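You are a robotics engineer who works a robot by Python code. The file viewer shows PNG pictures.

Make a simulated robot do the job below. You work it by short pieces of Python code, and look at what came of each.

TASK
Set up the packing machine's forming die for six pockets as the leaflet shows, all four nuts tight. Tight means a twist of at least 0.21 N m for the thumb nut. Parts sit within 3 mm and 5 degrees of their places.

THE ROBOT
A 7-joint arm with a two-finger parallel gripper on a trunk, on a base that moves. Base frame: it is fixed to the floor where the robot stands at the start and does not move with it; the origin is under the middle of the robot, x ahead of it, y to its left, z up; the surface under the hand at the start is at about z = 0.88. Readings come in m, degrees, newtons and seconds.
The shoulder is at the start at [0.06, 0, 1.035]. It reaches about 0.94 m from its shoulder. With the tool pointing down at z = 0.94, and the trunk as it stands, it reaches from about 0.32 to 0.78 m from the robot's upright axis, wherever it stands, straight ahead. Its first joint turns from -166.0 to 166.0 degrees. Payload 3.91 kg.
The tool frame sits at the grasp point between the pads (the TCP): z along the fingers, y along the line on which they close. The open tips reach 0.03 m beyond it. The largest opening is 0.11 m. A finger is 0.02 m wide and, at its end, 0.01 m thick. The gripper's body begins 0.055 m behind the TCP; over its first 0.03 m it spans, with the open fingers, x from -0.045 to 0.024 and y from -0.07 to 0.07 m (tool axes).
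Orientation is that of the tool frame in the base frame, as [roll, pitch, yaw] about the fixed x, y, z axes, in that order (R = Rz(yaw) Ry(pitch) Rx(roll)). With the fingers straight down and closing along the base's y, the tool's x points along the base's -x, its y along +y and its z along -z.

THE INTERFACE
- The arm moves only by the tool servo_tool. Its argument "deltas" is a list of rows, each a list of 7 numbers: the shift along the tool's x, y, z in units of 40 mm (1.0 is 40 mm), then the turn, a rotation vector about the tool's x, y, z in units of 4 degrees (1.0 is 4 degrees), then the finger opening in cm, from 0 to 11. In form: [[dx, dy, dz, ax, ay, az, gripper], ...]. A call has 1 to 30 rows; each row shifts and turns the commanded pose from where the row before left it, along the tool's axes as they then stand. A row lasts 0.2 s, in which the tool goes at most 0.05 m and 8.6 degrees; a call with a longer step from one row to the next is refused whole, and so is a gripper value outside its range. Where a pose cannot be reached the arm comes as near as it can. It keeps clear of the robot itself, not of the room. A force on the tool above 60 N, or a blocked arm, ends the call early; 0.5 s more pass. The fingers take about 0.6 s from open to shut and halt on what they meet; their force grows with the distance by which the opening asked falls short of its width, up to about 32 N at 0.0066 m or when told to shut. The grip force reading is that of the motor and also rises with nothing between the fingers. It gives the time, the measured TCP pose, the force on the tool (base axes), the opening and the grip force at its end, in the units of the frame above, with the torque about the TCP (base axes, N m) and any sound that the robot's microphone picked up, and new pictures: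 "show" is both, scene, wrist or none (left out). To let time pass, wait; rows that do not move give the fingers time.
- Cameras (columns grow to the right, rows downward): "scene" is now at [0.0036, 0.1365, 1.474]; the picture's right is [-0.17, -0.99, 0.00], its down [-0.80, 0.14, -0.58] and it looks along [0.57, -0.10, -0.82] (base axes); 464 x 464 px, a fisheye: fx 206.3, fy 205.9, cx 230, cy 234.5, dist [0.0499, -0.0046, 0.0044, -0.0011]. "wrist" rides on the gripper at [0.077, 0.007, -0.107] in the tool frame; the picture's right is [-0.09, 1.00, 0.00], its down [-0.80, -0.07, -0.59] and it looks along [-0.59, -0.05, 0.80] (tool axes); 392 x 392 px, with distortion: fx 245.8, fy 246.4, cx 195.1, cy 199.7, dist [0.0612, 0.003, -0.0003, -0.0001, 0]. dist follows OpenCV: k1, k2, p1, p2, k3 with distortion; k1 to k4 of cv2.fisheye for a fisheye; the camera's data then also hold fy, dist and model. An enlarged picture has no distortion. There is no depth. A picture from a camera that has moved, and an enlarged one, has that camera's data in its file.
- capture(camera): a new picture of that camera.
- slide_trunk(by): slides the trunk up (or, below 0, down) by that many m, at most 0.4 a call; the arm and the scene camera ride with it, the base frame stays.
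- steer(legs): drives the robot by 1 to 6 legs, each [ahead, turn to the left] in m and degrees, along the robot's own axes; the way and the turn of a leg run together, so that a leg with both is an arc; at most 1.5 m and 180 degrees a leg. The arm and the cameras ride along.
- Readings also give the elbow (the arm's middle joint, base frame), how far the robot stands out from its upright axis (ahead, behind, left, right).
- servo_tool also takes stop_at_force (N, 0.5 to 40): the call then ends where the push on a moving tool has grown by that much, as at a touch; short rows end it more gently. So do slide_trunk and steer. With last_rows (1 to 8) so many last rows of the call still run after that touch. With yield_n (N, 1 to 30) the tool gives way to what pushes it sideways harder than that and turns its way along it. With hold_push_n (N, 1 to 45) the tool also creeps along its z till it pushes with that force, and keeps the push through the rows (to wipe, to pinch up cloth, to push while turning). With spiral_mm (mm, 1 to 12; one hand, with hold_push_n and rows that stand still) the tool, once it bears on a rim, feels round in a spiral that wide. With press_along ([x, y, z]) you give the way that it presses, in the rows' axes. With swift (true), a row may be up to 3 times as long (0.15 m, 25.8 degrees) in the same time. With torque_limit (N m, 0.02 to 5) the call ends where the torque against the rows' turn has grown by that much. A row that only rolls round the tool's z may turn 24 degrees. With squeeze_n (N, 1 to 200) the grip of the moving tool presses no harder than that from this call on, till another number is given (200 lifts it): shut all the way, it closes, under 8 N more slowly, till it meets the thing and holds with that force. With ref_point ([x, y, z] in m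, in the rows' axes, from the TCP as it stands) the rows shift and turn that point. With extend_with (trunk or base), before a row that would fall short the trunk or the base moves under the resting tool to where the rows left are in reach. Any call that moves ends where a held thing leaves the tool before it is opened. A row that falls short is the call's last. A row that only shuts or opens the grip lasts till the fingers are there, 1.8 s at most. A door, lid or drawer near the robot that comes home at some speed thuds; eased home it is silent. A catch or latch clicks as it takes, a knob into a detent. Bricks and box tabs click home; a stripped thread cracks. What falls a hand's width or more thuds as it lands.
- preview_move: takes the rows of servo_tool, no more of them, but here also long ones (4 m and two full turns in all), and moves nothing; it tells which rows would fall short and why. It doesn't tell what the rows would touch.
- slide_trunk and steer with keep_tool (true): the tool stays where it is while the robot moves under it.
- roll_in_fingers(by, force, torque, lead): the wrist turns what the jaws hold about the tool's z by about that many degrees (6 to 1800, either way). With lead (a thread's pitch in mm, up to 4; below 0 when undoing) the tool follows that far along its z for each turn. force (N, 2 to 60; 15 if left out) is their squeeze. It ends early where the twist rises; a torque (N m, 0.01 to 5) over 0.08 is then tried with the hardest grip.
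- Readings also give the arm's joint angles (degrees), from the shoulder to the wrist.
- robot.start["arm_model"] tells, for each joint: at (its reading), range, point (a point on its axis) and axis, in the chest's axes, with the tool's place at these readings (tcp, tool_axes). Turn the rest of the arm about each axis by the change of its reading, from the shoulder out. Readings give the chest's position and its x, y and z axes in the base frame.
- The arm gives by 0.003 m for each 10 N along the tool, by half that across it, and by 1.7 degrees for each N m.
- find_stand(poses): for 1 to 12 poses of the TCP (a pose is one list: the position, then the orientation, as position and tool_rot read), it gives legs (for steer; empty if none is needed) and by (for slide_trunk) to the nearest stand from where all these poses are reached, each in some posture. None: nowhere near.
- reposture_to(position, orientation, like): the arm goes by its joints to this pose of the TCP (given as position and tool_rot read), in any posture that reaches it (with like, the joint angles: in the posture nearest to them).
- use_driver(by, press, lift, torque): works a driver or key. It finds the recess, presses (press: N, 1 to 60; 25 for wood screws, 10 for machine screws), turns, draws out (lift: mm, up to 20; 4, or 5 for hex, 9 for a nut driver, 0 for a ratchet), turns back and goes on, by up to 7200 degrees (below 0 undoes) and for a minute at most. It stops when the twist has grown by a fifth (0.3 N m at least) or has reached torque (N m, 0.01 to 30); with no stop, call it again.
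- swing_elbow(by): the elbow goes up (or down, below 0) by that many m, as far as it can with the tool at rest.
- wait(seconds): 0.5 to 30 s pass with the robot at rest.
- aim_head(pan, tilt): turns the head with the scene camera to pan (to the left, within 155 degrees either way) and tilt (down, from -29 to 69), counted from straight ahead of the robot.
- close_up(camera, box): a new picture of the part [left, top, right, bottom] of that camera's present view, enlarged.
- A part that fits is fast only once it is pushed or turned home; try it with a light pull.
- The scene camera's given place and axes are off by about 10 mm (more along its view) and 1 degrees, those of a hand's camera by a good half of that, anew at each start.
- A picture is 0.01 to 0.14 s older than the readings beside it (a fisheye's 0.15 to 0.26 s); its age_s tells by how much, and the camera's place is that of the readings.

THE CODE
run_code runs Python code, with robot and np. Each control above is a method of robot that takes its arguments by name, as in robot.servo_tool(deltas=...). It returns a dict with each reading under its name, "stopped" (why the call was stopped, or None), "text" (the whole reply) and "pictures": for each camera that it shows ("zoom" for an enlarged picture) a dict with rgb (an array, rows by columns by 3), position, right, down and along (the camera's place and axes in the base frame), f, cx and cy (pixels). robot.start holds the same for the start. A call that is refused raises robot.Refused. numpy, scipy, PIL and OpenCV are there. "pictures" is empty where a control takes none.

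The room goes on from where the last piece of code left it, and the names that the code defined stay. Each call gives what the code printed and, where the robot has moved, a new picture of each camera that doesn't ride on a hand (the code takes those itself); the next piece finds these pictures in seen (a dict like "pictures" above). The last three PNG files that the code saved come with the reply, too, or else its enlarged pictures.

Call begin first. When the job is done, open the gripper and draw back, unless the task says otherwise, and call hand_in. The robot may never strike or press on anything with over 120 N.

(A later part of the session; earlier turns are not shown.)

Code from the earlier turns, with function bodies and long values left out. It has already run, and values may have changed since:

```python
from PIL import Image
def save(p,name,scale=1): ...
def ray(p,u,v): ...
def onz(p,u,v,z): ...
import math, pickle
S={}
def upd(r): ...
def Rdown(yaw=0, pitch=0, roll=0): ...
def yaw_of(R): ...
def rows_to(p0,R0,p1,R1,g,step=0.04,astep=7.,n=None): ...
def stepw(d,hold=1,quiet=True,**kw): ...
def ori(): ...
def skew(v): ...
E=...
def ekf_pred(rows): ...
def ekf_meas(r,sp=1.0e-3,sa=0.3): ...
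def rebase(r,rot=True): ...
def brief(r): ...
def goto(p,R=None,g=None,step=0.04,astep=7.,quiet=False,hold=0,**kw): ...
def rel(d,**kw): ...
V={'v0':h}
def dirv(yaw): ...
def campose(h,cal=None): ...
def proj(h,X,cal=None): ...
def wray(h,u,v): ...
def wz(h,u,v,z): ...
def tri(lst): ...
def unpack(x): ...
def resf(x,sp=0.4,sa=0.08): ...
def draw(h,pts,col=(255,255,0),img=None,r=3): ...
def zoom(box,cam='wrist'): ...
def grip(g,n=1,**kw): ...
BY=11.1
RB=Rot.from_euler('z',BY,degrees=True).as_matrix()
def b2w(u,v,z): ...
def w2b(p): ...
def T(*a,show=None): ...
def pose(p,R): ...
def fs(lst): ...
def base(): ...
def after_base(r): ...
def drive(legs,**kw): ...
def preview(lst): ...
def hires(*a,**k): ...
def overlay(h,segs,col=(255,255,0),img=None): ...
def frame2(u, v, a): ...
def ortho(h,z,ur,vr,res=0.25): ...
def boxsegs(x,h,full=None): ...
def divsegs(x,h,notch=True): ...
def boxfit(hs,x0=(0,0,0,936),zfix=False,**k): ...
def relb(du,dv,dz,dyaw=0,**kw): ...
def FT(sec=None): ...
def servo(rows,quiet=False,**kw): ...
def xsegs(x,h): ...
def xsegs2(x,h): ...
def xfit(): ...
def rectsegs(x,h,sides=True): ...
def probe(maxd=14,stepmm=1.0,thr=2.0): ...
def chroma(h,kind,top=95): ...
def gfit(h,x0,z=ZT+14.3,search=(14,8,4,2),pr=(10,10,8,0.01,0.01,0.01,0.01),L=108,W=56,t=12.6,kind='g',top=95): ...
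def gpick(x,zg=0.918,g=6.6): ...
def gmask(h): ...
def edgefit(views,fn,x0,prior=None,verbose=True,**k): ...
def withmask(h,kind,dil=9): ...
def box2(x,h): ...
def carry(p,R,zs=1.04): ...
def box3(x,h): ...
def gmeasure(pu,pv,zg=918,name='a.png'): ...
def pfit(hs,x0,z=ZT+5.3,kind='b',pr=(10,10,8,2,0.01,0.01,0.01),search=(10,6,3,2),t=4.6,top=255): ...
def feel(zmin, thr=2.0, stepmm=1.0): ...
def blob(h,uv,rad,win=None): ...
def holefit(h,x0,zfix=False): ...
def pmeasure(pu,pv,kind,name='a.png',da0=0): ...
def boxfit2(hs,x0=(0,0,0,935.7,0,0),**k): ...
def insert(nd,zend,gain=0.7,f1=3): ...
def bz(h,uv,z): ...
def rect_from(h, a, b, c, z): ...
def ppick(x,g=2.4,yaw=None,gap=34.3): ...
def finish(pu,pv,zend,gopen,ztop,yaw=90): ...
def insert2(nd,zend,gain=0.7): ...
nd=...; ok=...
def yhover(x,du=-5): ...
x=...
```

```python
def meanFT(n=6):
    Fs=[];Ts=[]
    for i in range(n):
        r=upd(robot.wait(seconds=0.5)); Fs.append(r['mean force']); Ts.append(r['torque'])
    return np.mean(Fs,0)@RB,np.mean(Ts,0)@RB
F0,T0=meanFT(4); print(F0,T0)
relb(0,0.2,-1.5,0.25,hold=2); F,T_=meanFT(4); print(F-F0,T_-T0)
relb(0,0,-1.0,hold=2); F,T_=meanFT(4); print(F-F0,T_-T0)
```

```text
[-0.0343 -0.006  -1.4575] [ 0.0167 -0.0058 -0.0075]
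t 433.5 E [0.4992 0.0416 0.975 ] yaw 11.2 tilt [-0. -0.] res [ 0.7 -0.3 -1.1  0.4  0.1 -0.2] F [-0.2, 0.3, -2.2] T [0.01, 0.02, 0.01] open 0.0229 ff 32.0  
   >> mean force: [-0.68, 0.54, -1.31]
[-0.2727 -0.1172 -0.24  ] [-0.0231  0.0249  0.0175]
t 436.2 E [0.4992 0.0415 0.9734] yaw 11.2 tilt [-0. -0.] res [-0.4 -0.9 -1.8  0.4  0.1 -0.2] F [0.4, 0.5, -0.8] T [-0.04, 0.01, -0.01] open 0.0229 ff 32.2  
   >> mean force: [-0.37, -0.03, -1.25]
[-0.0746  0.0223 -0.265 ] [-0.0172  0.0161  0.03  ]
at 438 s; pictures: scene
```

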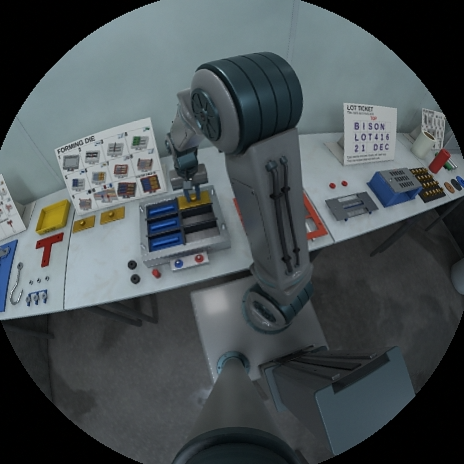

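```python
ok=insert([0,0,0],937.5)
if ok and not S['r']['stopped']: ok=finish(66,-59,932.3,3.4,899)
else: ok=False; nd=pmeasure(66,-59,'y',da0=90)
print(ok)
if ok: x=yhover(np.array([144.7,279.4,89]))
```

```text
t 439.8 E [0.4991 0.0414 0.9679] yaw 11.2 tilt [-0.  0.] res [-0.3 -0.8 -0.6  0.4  0.1 -0.2] F [-1.6, -0.4, -1.2] T [0.0, 0.04, 0.02] open 0.0229 ff 32.3  
   box-frame F [-0.1 -0.2 -1.2] T [-0.   -0.01 -0.01] p [ 65.3 -59.4 967.3]
t 444.1 E [0.4991 0.0413 0.9343] yaw 11.2 tilt [-0.  0.] res [-0.4 -0.3 -0.9  0.4  0.1 -0.2] F [-0.5, -0.1, -1.5] T [-0.03, -0.01, 0.03] open 0.0229 ff 31.4  
   box-frame F [-0.   0.2 -1. ] T [ 0.04 -0.02  0.03] p [ 65.2 -58.9 933.5]
contact at 932.4 [ 0.  -0.1  3.5]
holes 3 [ 64.55 -58.21  88.66 902.36] rms 2.63
True
t 454.8 E [0.5069 0.3877 0.9752] yaw 10.1 tilt [-0. -0.] res [ 1.1  1.8  0.6 -0.1  0.2  0.3] F [0.9, 0.3, 0.0] T [0.03, 0.01, -0.01] open 0.0359 ff 0.0  
   >> mean force: [0.28, -0.01, 0.14]
fit [145.5  278.88  89.6  885.56] n 198 mad 0.06
holes 6 [145.61 278.88  89.59 885.46] rms 0.13
at 455 s; pictures: scene, a.png, b.png
```

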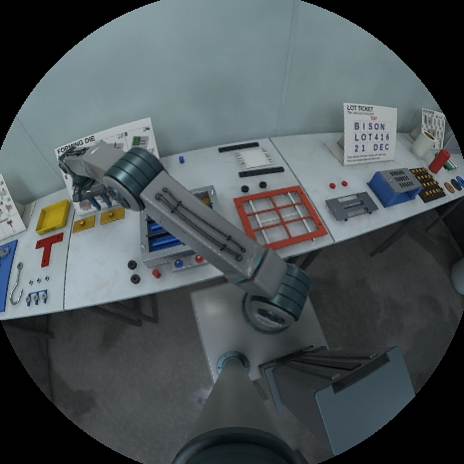

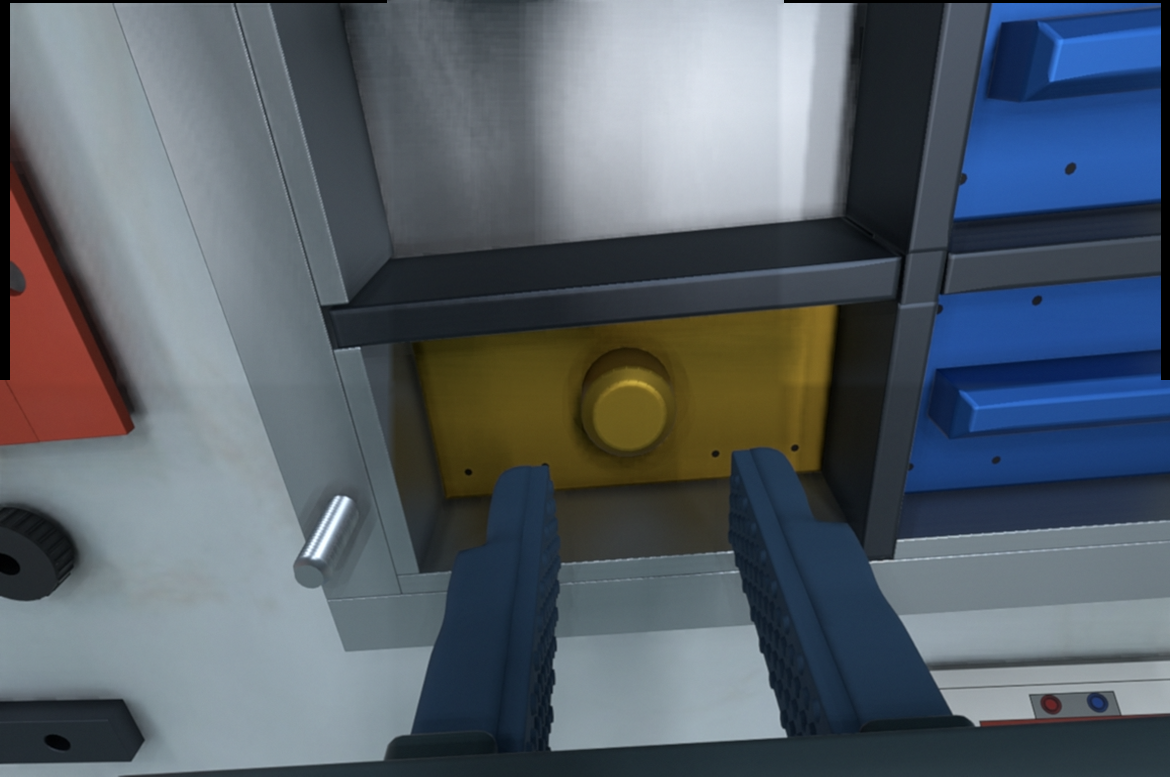

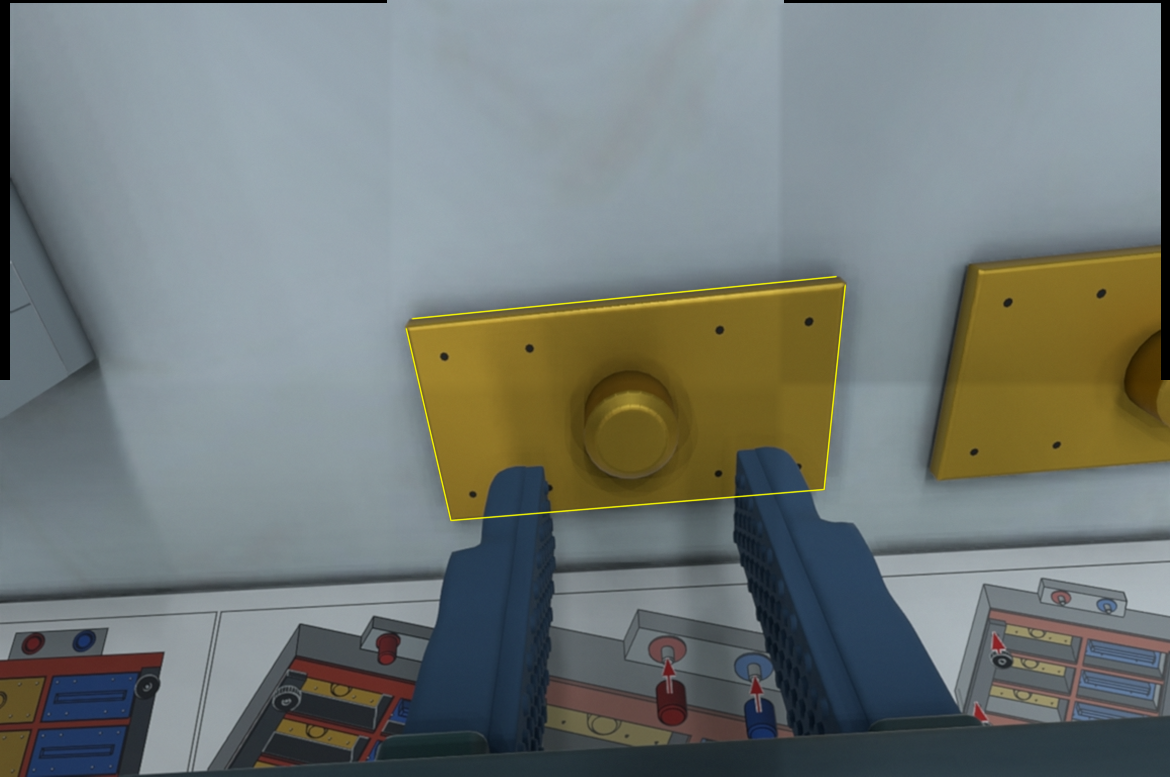

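```python
hy=hires(); xy1=holefit(hy,[143.5,417,90,885])
ppick(x,g=3.6,yaw=x[2]-90)
relb(-40,0,40,quiet=True)
carry(b2w(0.0,-0.059,0.984),Rdown(BY+0.1))
relb(0,0,-4,step=0.002,hold=2,quiet=True)
nd=pmeasure(0,-59,'y',da0=90)
```

```text
holes 4 [146.37 418.67  89.68 885.99] rms 0.07
t 457.1 E [0.5125 0.3886 0.9198] yaw 10.7 tilt [-0. -0.] res [-0.1  0.5  0.3 -0.1  0.2 -0.3] F [0.0, 0.5, 0.7] T [-0.01, -0.03, 0.04] open 0.0359 ff 0.1  
t 458.2 E [0.5124 0.3886 0.9198] yaw 10.7 tilt [0. 0.] res [-0.1  0.7  0.3 -0.2  0.1  0.2] F [-0.4, -0.3, 1.0] T [0.0, -0.04, 0.01] open 0.023 ff 32.1  
   >> mean force: [-0.46, -0.32, 0.6]
t 466.0 E [0.4348 0.0286 0.9841] yaw 11.2 tilt [0. 0.] res [ 0.3  1.   0.4 -0.1  0.2 -0.3] F [0.1, -0.3, -2.0] T [0.0, 0.0, 0.02] open 0.023 ff 31.1  
   >> mean force: [0.38, -0.03, -2.18]
holes 5 [  0.21 -59.21  90.63 945.65] rms 0.09
fit [ -0.26  -0.74   0.32 936.09   0.37  -0.52] n 362 mad 0.22
tcp [  0.2 -58.8 980.1] need [-0.14 -0.53] -0.31 plate bottom over rim 1.6
at 467 s; pictures: scene, a.png
```

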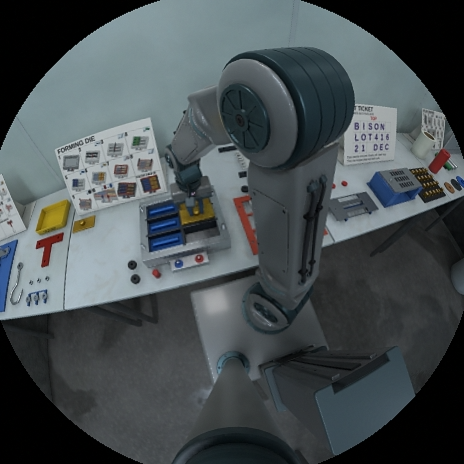

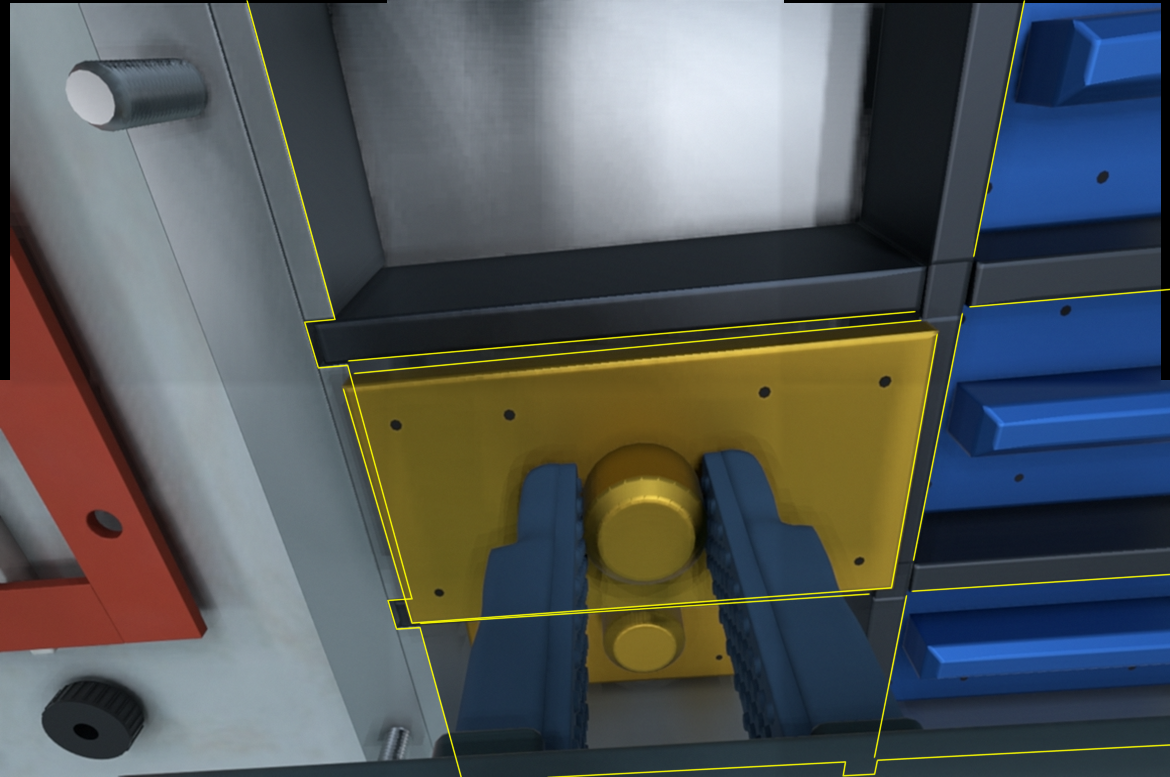

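```python
relb(-0.1,-0.3,0,-0.4,hold=1,quiet=True)
ok=insert([0,0,0],937.5)
if ok and not S['r']['stopped']: ok=finish(0,-59,932.8,3.4,899)
else: ok=False; nd=pmeasure(0,-59,'y',da0=90)
print(ok)
```

```text
t 471.0 E [0.4351 0.0286 0.9678] yaw 10.8 tilt [-0. -0.] res [-0.4 -0.1 -1.3 -0.1  0.2  0.1] F [0.4, 0.5, -1.3] T [0.04, 0.03, -0.03] open 0.023 ff 32.2  
   box-frame F [ 0.5  1.2 -1.2] T [ 0.03  0.   -0.02] p [  0.1 -59.  966.7]
t 475.2 E [0.4352 0.0287 0.9344] yaw 10.8 tilt [-0. -0.] res [ 0.4  0.8 -1.1 -0.2  0.3 -0. ] F [0.3, -0.8, -1.0] T [0.02, 0.03, -0.04] open 0.023 ff 32.4  
   box-frame F [-0.3 -0.  -1.3] T [ 0.03  0.   -0.03] p [  0.9 -58.2 933.4]
contact at 934.1 [ 0.2 -0.2  2.3]
holes 4 [  1.01 -57.91  89.52 900.13] rms 6.70
True
at 479 s; pictures: scene, a.png
```

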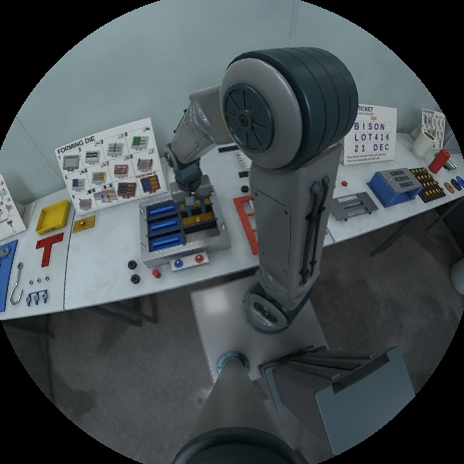

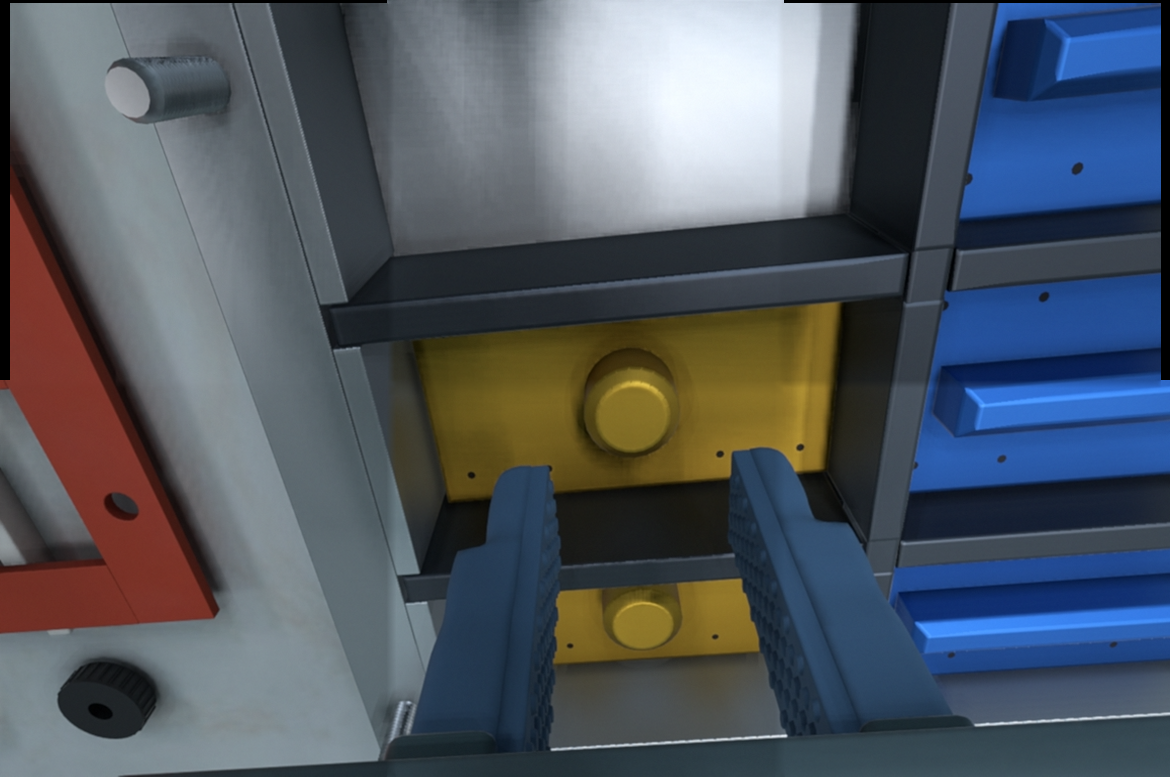

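```python
relb(0,0,50,quiet=True)
Rl=Rdown(BY+52,pitch=-25); K=b2w(0.146,0.4185,0.8985); Pg=K-Rl[:,2]*0.025
preview([(b2w(0.06,0.28,1.04),Rl),(Pg-Rl[:,2]*0.06,Rl),(Pg,Rl)])
goto(b2w(0.06,0.28,1.04),Rl,g=4.0,quiet=True); goto(Pg-Rl[:,2]*0.055,Rl,hold=2,step=0.02); print(S['r']['joint angles'])
h=hires(); x=holefit(h,[146,418.5,89.7,885]); Image.fromarray(overlay(h,rectsegs([*x,108,56,8],h))).save('b.png')
```

```text
every row is in reach
t 484.5 E [0.4715 0.495  0.9707] yaw 63.1 tilt [  0. -25.] res [ 2.3  0.4 -1.   0.1  0.2  0.1] F [0.4, 0.2, 0.2] T [0.03, 0.0, 0.02] open 0.0397 ff 0.1  
   >> mean force: [0.72, 0.19, -0.11]
[-49.8, 51.2, 4.5, 59.4, -4.6, 44.6, 2.4]
holes 8 [147.16 420.41  89.9  885.69] rms 0.18
at 484 s; pictures: scene, b.png
```

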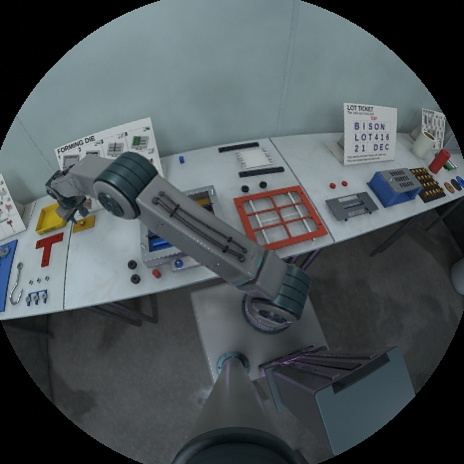

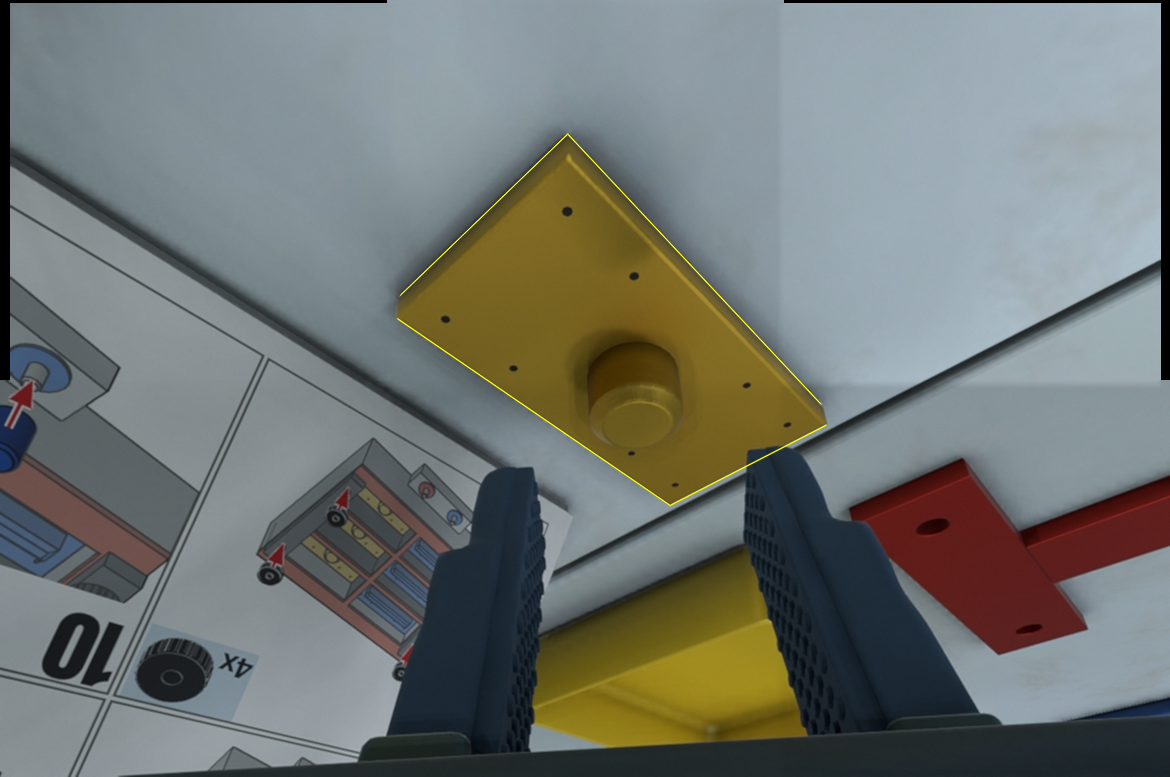

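```python
K=b2w(x[0]*1e-3,x[1]*1e-3,(x[3]+14)*1e-3); Pg=K-Rl[:,2]*0.025
goto(Pg-Rl[:,2]*0.03,Rl,step=0.02,quiet=True)
r=goto(Pg,Rl,step=0.005,stop_at_force=4)
grip(0,1,quiet=True); grip(0,2)
relb(0,0,10,step=0.005,hold=2)
relb(-70,-110,0,step=0.02,hold=1)
r=relb(0,0,-12,step=0.002,stop_at_force=3); FT(0.5)
grip(4.0,2,quiet=True); goto(E['p']-Rl[:,2]*0.05,step=0.02,quiet=True)
x=yhover(np.array([x[0]-70,x[1]-110,89.9]),du=0)
```

```text
t 487.3 E [0.4819 0.518  0.9222] yaw 63.1 tilt [ -0. -25.] res [-1.   1.4 -0.8  0.1  0.2  0.1] F [0.5, -0.3, -0.9] T [0.01, 0.06, -0.03] open 0.0397 ff 0.1  
t 488.5 E [0.4817 0.5181 0.9222] yaw 63.1 tilt [ -0. -25.] res [-0.7  0.6 -0.4 -0.   0.4 -0.1] F [0.1, 0.3, 0.8] T [0.05, 0.03, 0.0] open 0.0231 ff 32.2  
   >> mean force: [0.2, -0.48, -0.01]
t 489.6 E [0.4818 0.5182 0.9321] yaw 63.1 tilt [ -0. -25.] res [ 0.9  0.5 -0.6 -0.   0.2  0.2] F [0.3, 0.1, -1.1] T [0.0, 0.05, -0.01] open 0.0231 ff 31.7  
   >> mean force: [-0.26, 0.1, -1.59]
t 491.7 E [0.4344 0.3969 0.9321] yaw 63.1 tilt [ -0. -25.] res [0.5 1.2 0.5 0.  0.2 0.2] F [0.2, -0.8, -1.2] T [-0.04, -0.03, 0.03] open 0.0231 ff 32.2  
t 493.8 E [0.4344 0.3969 0.9232] yaw 63.1 tilt [ -0. -25.] res [ 0.2 -0.   1.3 -0.   0.2  0.2] F [-0.1, 0.2, -1.3] T [-0.01, 0.0, 0.0] open 0.0231 ff 31.5 STOP: stopped in row 7: the force on the tool changed by as much as was aske
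   box-frame F [-0.   0.  -1.4] T [-0.01  0.02  0.01] p [ 70.8 302.7 923.3]
t 500.8 E [0.4392 0.4059 0.9749] yaw 11.0 tilt [-0.  0.] res [-1.   0.9 -0.3 -0.2 -0.1  0.1] F [-0.7, -0.1, -0.4] T [0.03, 0.0, -0.03] open 0.0358 ff 0.0  
   >> mean force: [-0.48, -0.03, -0.31]
fit [ 75.69 309.62  89.89 884.35] n 210 mad 0.04
holes 6 [ 75.82 309.62  89.87 884.29] rms 0.04
at 501 s; pictures: scene, b.png
```

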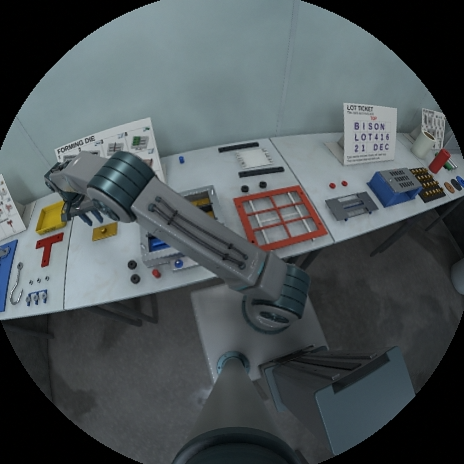

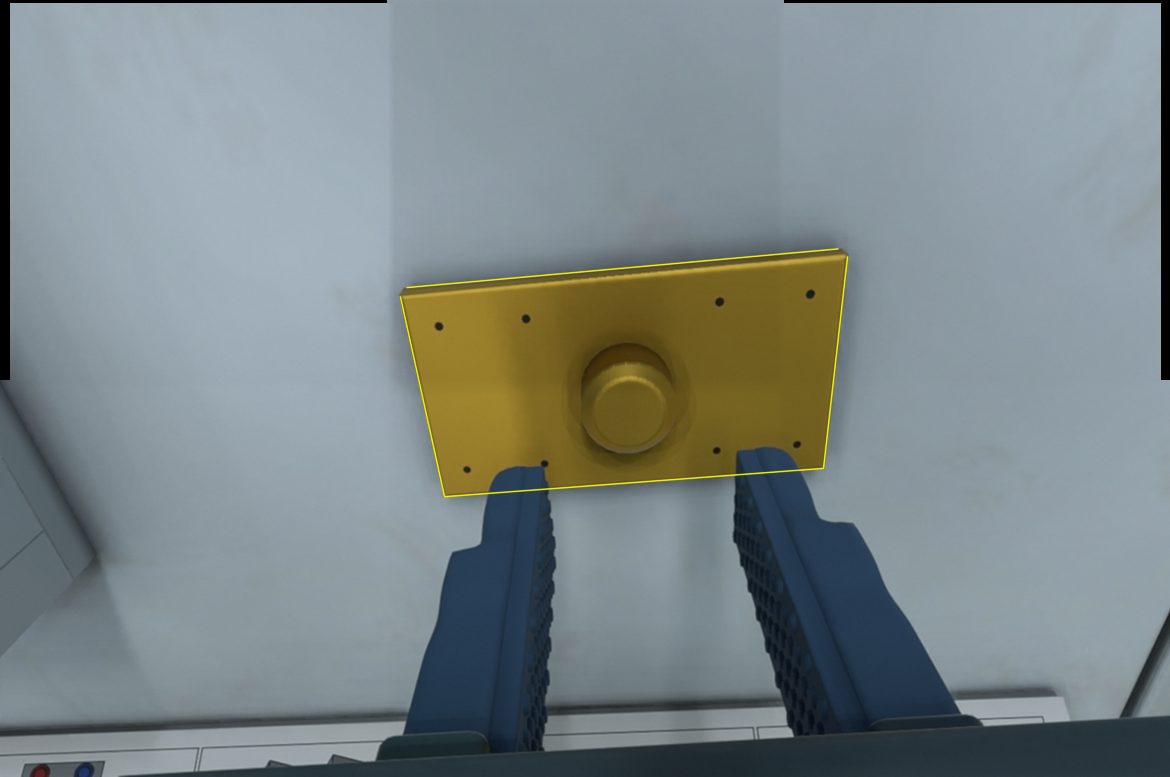

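```python
ppick(x,g=3.6,yaw=x[2]-90)
carry(b2w(-0.066,-0.059,0.984),Rdown(BY))
relb(0,0,-4,step=0.002,hold=2,quiet=True); print(S['r']['joint angles'])
nd=pmeasure(-66,-59,'y',da0=90)
```

```text
t 503.2 E [0.4381 0.4053 0.9184] yaw 11.0 tilt [-0. -0.] res [ 0.9  0.4 -1.3 -0.2 -0.1  0.1] F [-0.5, 0.2, 0.0] T [0.02, 0.02, 0.0] open 0.0358 ff 0.0  
t 504.3 E [0.4383 0.4052 0.9183] yaw 11.0 tilt [ 0. -0.] res [ 1.6 -0.6 -0.5 -0.2 -0.1  0.1] F [0.2, -0.2, 0.4] T [0.05, -0.02, 0.01] open 0.0229 ff 31.7  
   >> mean force: [0.02, -0.22, 0.31]
t 512.0 E [0.3698 0.0157 0.9833] yaw 11.1 tilt [-0. -0.] res [-0.7 -0.7 -2.5  0.  -0.2  0. ] F [0.3, 0.3, -1.7] T [0.0, -0.02, 0.03] open 0.0229 ff 31.8  
   >> mean force: [0.3, 0.04, -2.45]
[-39.2, -0.5, -12.1, 137.7, -0.1, 42.6, 27.1]
holes 5 [-67.04 -59.56  89.93 945.92] rms 0.09
fit [ -0.27   1.11   0.33 936.92   0.44  -0.02] n 202 mad 0.23
tcp [-66.1 -59.1 979.2] need [1.11 1.29] 0.4 plate bottom over rim 1.0
at 513 s; pictures: scene, a.png
```

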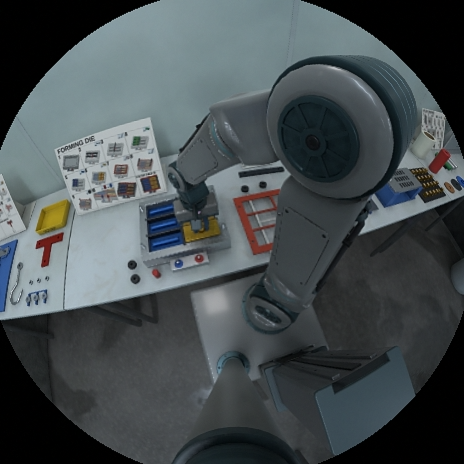

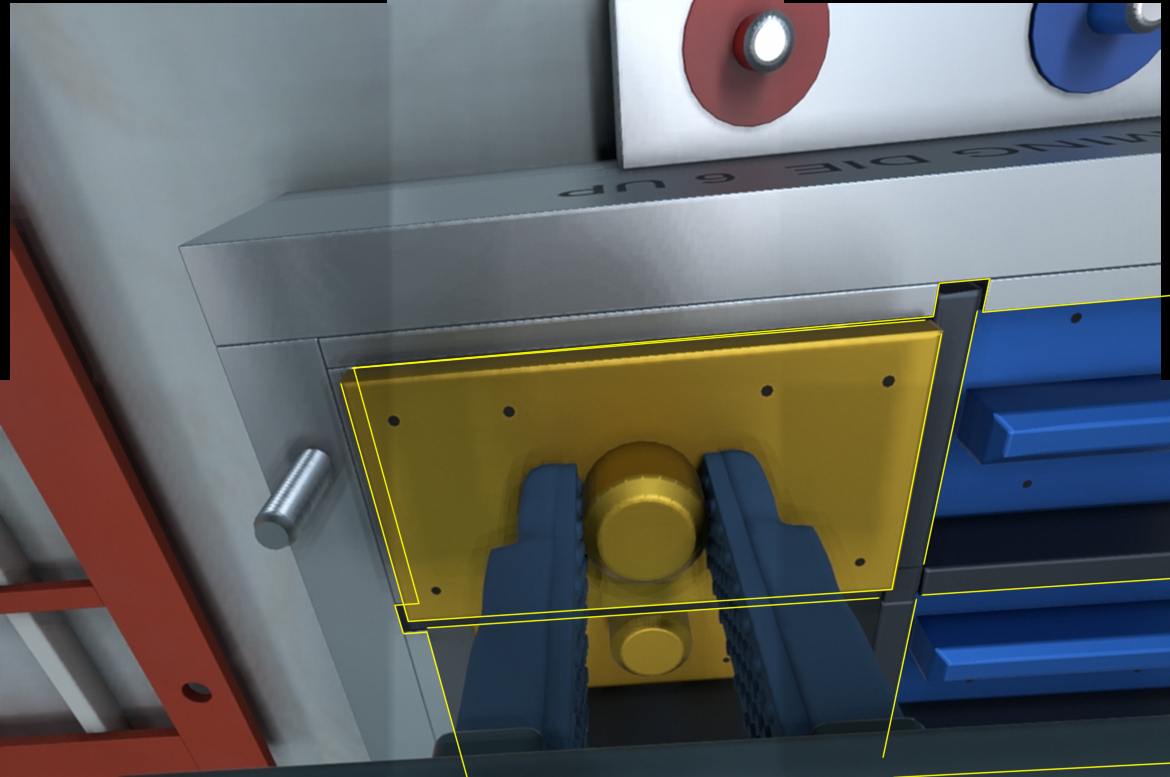

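```python
relb(0.9,0.8,0,0.15,hold=2,quiet=True)
nd=pmeasure(-66,-59,'y',da0=90,name='b.png')
ok=insert(nd,937.5,gain=0.4)
if ok and not S['r']['stopped']: ok=finish(-66,-59,932.8,3.4,899)
else: ok=False; nd=pmeasure(-66,-59,'y',da0=90)
print(ok)
```

```text
holes 5 [-66.26 -58.9   90.09 945.7 ] rms 0.09
fit [ -0.74   0.7    0.17 936.24   0.37  -0.31] n 301 mad 0.19
tcp [-65.3 -58.5 979. ] need [-0.31  0.41] 0.09 plate bottom over rim 1.5
t 516.4 E [0.3704 0.0166 0.9679] yaw 11.3 tilt [-0.1 -0. ] res [ 0.1  0.7 -1.  -0.1 -0.1 -0.1] F [-0.4, 0.1, -0.7] T [-0.01, -0.02, -0.01] open 0.0229 ff 32.0  
   box-frame F [ 0.   0.  -1.3] T [-0.02 -0.02  0.  ] p [-65.2 -57.7 967. ]
t 520.6 E [0.3705 0.0165 0.9344] yaw 11.3 tilt [-0.1 -0. ] res [ 0.7 -0.8 -0.6 -0.1 -0.1 -0.1] F [-0.5, -1.4, -1.3] T [0.0, -0.04, 0.0] open 0.0229 ff 32.4  
   box-frame F [ 0.1 -0.  -1.4] T [-0.01  0.   -0.01] p [-65.  -59.2 934. ]
contact at 932.9 [-0.  -0.3  5. ]
holes 2 [-61.01 -59.11  88.9  891.24] rms 0.03
True
at 527 s; pictures: scene, b.png, a.png
```

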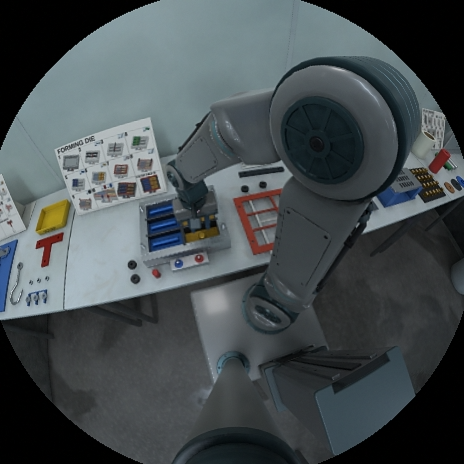

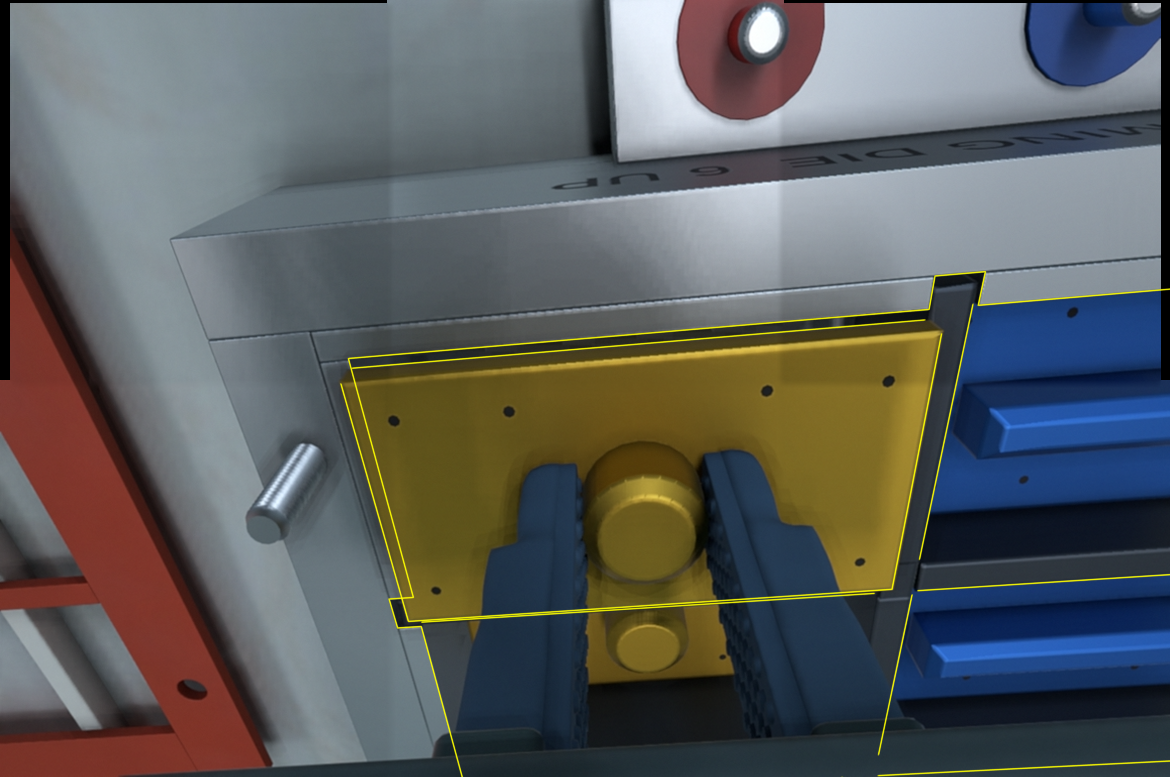

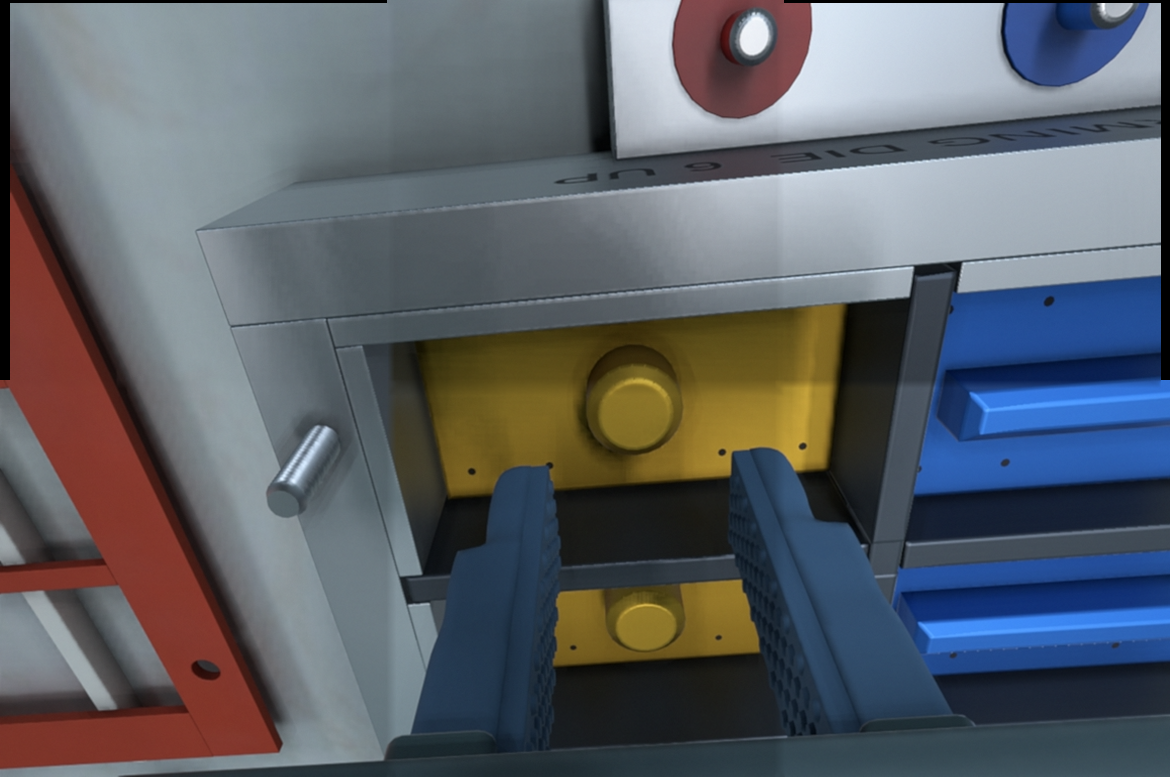

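```python
relb(0,0,60,quiet=True)
goto(b2w(-0.03,-0.15,1.12),Rdown(BY),g=11,quiet=True)
goto(b2w(-0.08,-0.335,1.14),Rdown(BY),hold=2); V['r0']=hires(); save(V['r0'],'a.png'); print(S['r']['joint angles'])
goto(b2w(-0.03,-0.27,1.10),Rdown(BY-90),hold=2); V['r1']=hires(); save(V['r1'],'b.png'); print(S['r']['joint angles'])
```

```text
t 530.5 E [ 0.4095 -0.2578  1.1397] yaw 11.1 tilt [-0.  0.] res [ 0.4  0.4 -1.1  0.  -0.2 -0.1] F [0.2, 1.6, 0.1] T [-0.02, 0.02, -0.04] open 0.1096 ff 0.0  
   >> mean force: [-0.34, -1.16, 0.33]
[-24.3, -20.2, -40.4, 121.4, -13.3, 74.5, -10.8]
t 533.7 E [ 0.446  -0.1846  1.0995] yaw -78.9 tilt [0. 0.] res [ 0.6 -1.5 -2.4 -0.1  0.1 -0.1] F [0.2, -0.6, -0.3] T [-0.02, 0.04, 0.02] open 0.1096 ff 0.1  
   >> mean force: [0.11, 0.26, 0.07]
[-10.0, -9.3, -20.9, 123.4, -3.7, 65.4, 80.8]
at 534 s; pictures: scene, a.png, b.png
```

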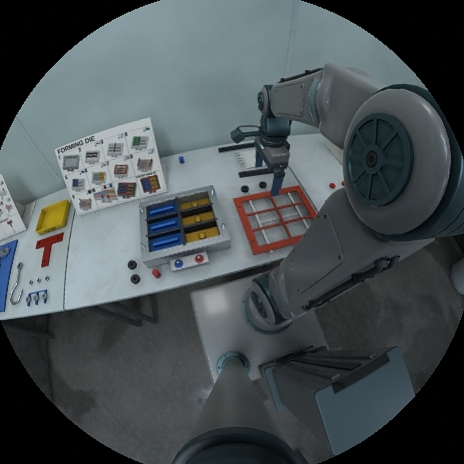

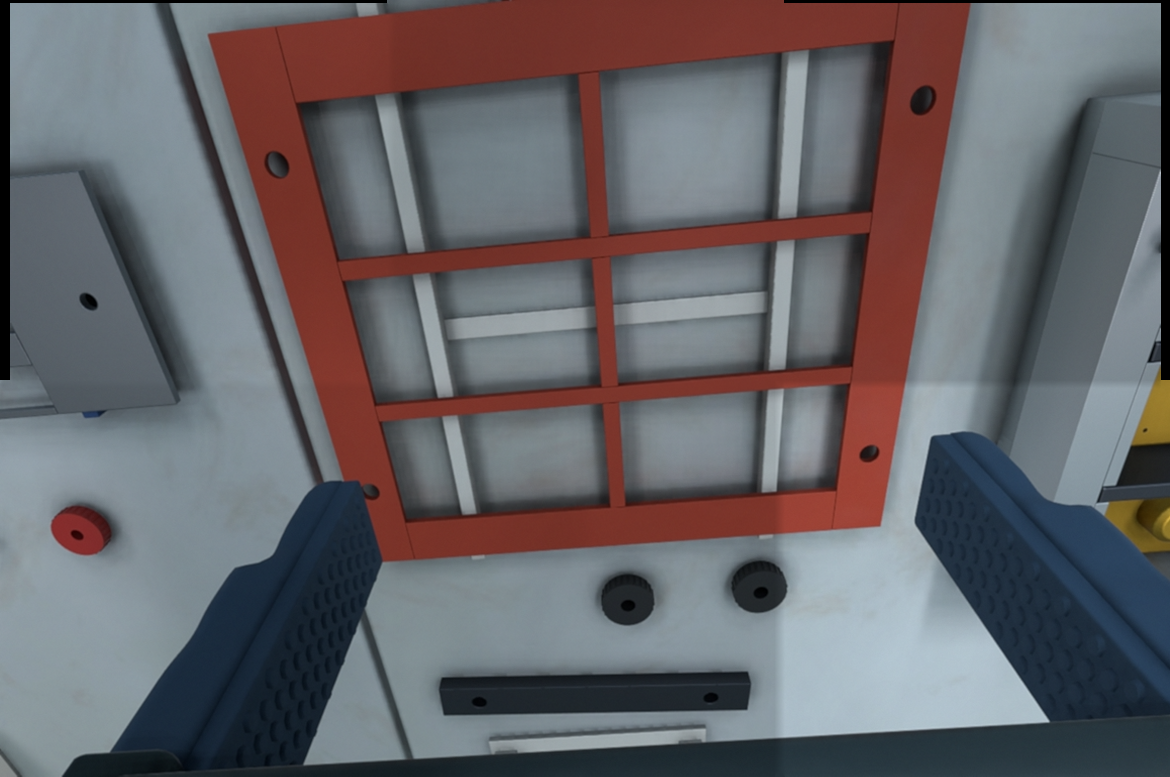

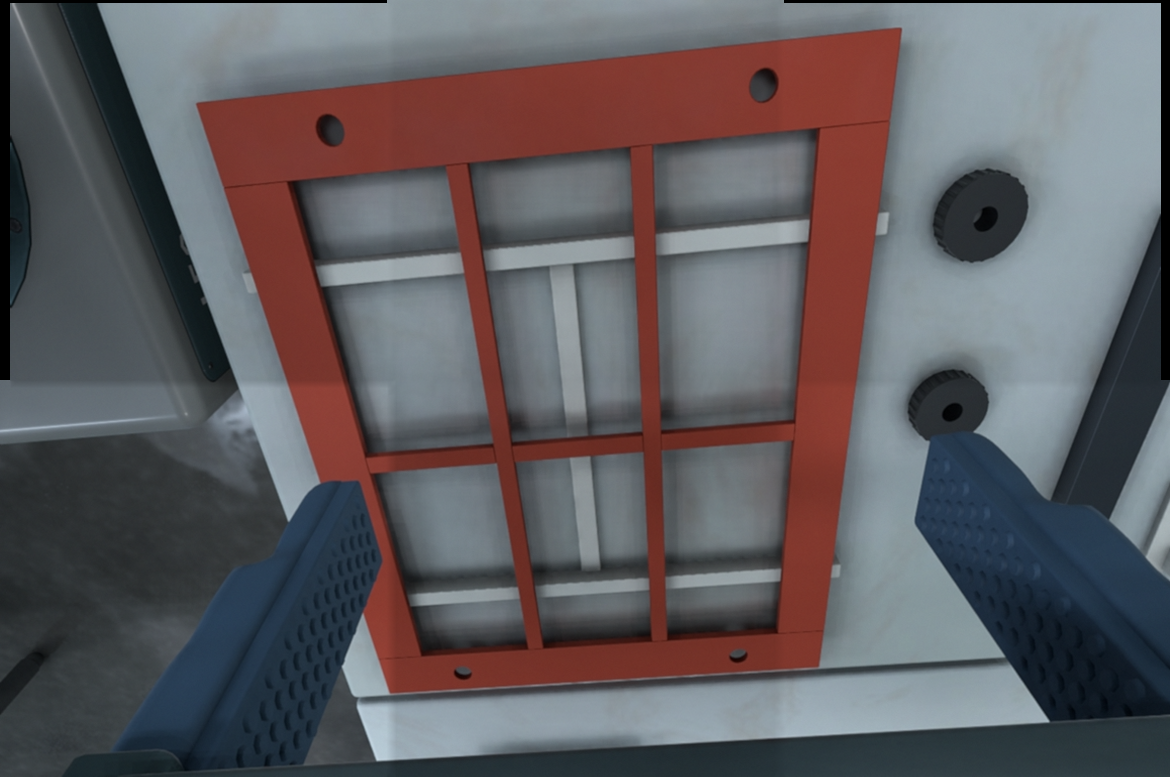

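```python
r0,r1=V['r0'],V['r1']
for n,a,c in [('hole FL',(923,100),(330,129)),('hole BL',(870,453),(764,85)),('hole FR',(277,164),(463,672)),('hole BR',(370,492),(738,655)),('corner BL',(881,526),(901,28)),('corner FR',(208,35),(389,692)),
  ('tie L front',(767,292),(550,267)),('tie L back',(766,313),(573,265)),('tie R back',(449,339),(599,569)),('rail BL',(772,538),(888,217)),('inner FL',(895,40),(288,182)),('inner BL',(836,490),(819,128)),('inner FR',(297,103),(422,656)),('inner BR',(406,522),(779,632))]:
    T(r0,a,r1,c,show=n)
def frsegs(x,h):
    u,v,a,z,t,U,Vv,Uo,Vo,rw=x; f=frame2(u,v,a); o=campose(h)[0]; L=[]
    def edge(p,q,outn):
        m=f((p[0]+q[0])/2,(p[1]+q[1])/2,z); n=f(outn[0],outn[1],z)-f(0,0,z)
        zz_=z-t if (o-m)@n>0 else z; L.append((f(*p,zz_),f(*q,zz_)))
    for s_ in(-1,1):
        edge((s_*Uo,-Vo),(s_*Uo,Vo),(s_,0)); edge((-Uo,s_*Vo),(Uo,s_*Vo),(0,s_))
        v0,v1=s_*rw/2,s_*Vv
        for u0,u1 in[(-U,-33-rw/2),(-33+rw/2,33-rw/2),(33+rw/2,U)]:
            edge((u0,v0+s_*3),(u0,v1-s_*3),(1,0)); edge((u1,v0+s_*3),(u1,v1-s_*3),(-1,0)); edge((u0+3,v0),(u1-3,v0),(0,s_)); edge((u0+3,v1),(u1-3,v1),(0,-s_))
    return L
xf=edgefit([r0,r1],frsegs,[-43,-337,0,890,4,95,114,119,140,8],prior=[10,10,3,8,3,3,3,3,3,2],search=(12,8,4,2))
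Image.fromarray(overlay(r1,frsegs(xf,r1))).save('a.png')
```

```text
hole FL [ 0.3405 -0.1457  0.8941] box [-126.  -211.8  894.1] err [0.5 0.5]
hole BL [ 0.4874 -0.1169  0.8943] box [  23.7 -211.8  894.3] err [0.  0.1]
hole FR [ 0.3899 -0.3972  0.8934] box [-125.9 -468.   893.4] err [0.2 0.2]
hole BR [ 0.5371 -0.3681  0.894 ] box [  24.1 -467.9  894. ] err [0.5 0.5]
corner BL [ 0.5279 -0.0971  0.8948] box [  67.2 -200.1  894.8] err [0.3 0.4]
corner FR [ 0.3493 -0.4168  0.8938] box [-169.5 -479.4  893.8] err [1.1 0.7]
tie L front [ 0.4198 -0.1851  0.883 ] box [ -55.8 -265.6  883. ] err [0.8 0.8]
tie L back [ 0.4289 -0.1833  0.8834] box [ -46.5 -265.6  883.4] err [0.6 0.7]
tie R back [ 0.4573 -0.3294  0.881 ] box [ -46.8 -414.5  881. ] err [0.3 0.3]
rail BL [ 0.5439 -0.152   0.8915] box [  72.4 -257.1  891.5] err [0.3 0.4]
inner FL [ 0.3239 -0.1637  0.8952] box [-145.7 -226.2  895.2] err [0.9 0.8]
inner BL [ 0.5098 -0.1271  0.8936] box [  43.7 -226.1  893.6] err [0.3 0.5]
inner FR [ 0.3679 -0.3863  0.8951] box [-145.4 -453.1  895.1] err [0.7 0.5]
inner BR [ 0.5547 -0.3504  0.893 ] box [  44.8 -453.9  893. ] err [0.6 0.6]
fit [ -46.9  -340.01    0.04  893.36   -0.68   90.48  114.06  114.93  140.14    0.17] n 1832 mad 0.30
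at 534 s; pictures: a.png
```

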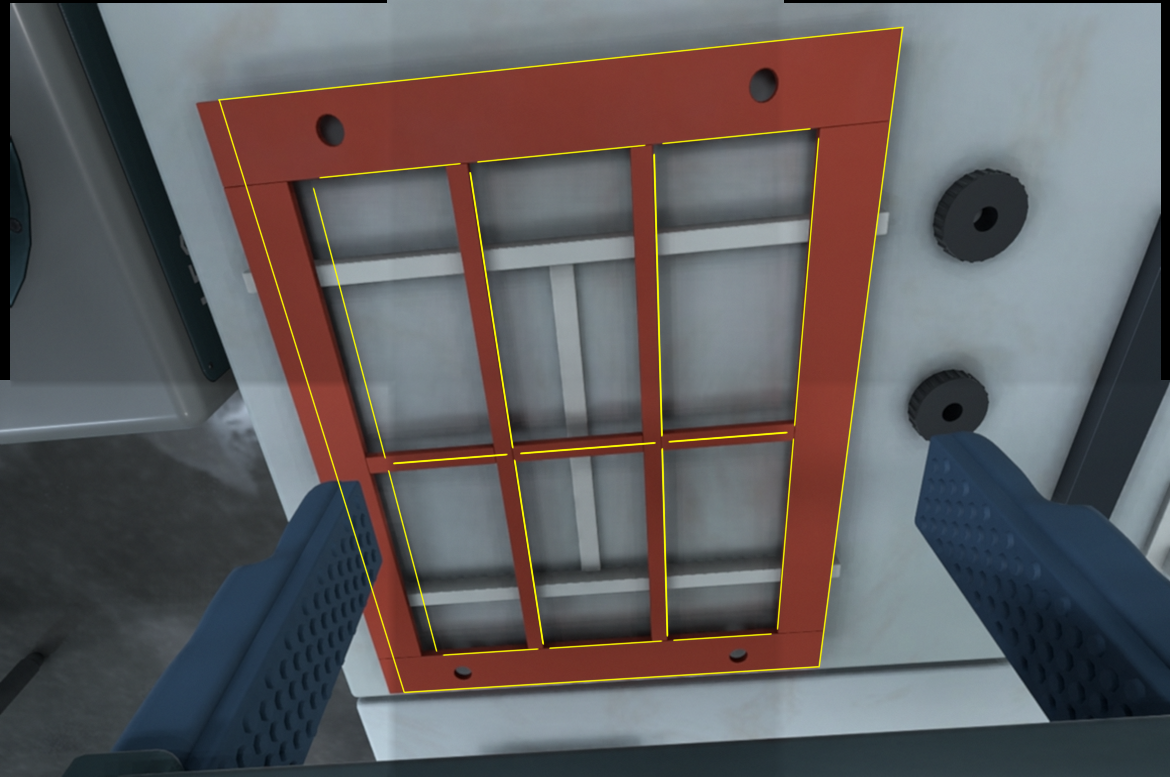

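```python
xf=edgefit([r0,r1],frsegs,[-51,-340,0,894,3.5,95,114,119,140,8],prior=[10,10,3,8,3,3,3,3,3,2],search=(6,4,2))
goto(b2w(-0.05,-0.1,1.12),Rdown(BY),quiet=True)
goto(b2w(-0.05,0.0,1.12),Rdown(BY),hold=2); h=V['b2']=hires(); xb_=boxfit2([h],search=(6,3,2)); 
goto(b2w(0.0,0.065,1.12),Rdown(BY-90),hold=2); h2=V['b3']=hires(); xb2_=boxfit2([h2],search=(6,3,2)); 
def circ(f,c,r,z,n=16): 
    P=[f(c[0]+r*math.cos(2*math.pi*i/n),c[1]+r*math.sin(2*math.pi*i/n),z) for i in range(n+1)]; return list(zip(P[:-1],P[1:]))
STUDS=[(su*75,sv*128) for su in(-1,1) for sv in(-1,1)]
for hh,xx,n in((h,xb_,'a.png'),(h2,xb2_,'b.png')):
    f=frame2(*xx[:3]); Image.fromarray(overlay(hh,sum([circ(f,c,3,xx[3]+26.7) for c in STUDS],[])+box3(xx,hh))).save(n)
```

```text
fit [ -51.07 -339.98    0.06  893.5    -0.35   94.8   114.06  118.98  140.09    8.36] n 2263 mad 0.36
t 537.8 E [0.3738 0.0767 1.12  ] yaw 11.1 tilt [ 0. -0.] res [-2.5  0.1  0.2 -0.1 -0.2 -0.1] F [0.1, -0.3, -0.4] T [0.0, -0.05, 0.01] open 0.1096 ff 0.0  
   >> mean force: [-0.55, 0.66, 0.28]
fit [  1.66   0.78   0.01 935.49  -0.02   0.06] n 694 mad 0.50
t 541.0 E [0.4114 0.15   1.12  ] yaw -78.9 tilt [0. 0.] res [ 2.1 -0.8 -0.1  0.1  0.1  0. ] F [0.1, 0.0, 0.1] T [-0.01, 0.01, -0.01] open 0.1096 ff 0.0  
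   >> mean force: [0.16, 0.43, 0.33]
fit [ -1.28   0.35  -0.   935.12   0.02   0.  ] n 701 mad 0.18
at 541 s; pictures: scene, a.png, b.png
```

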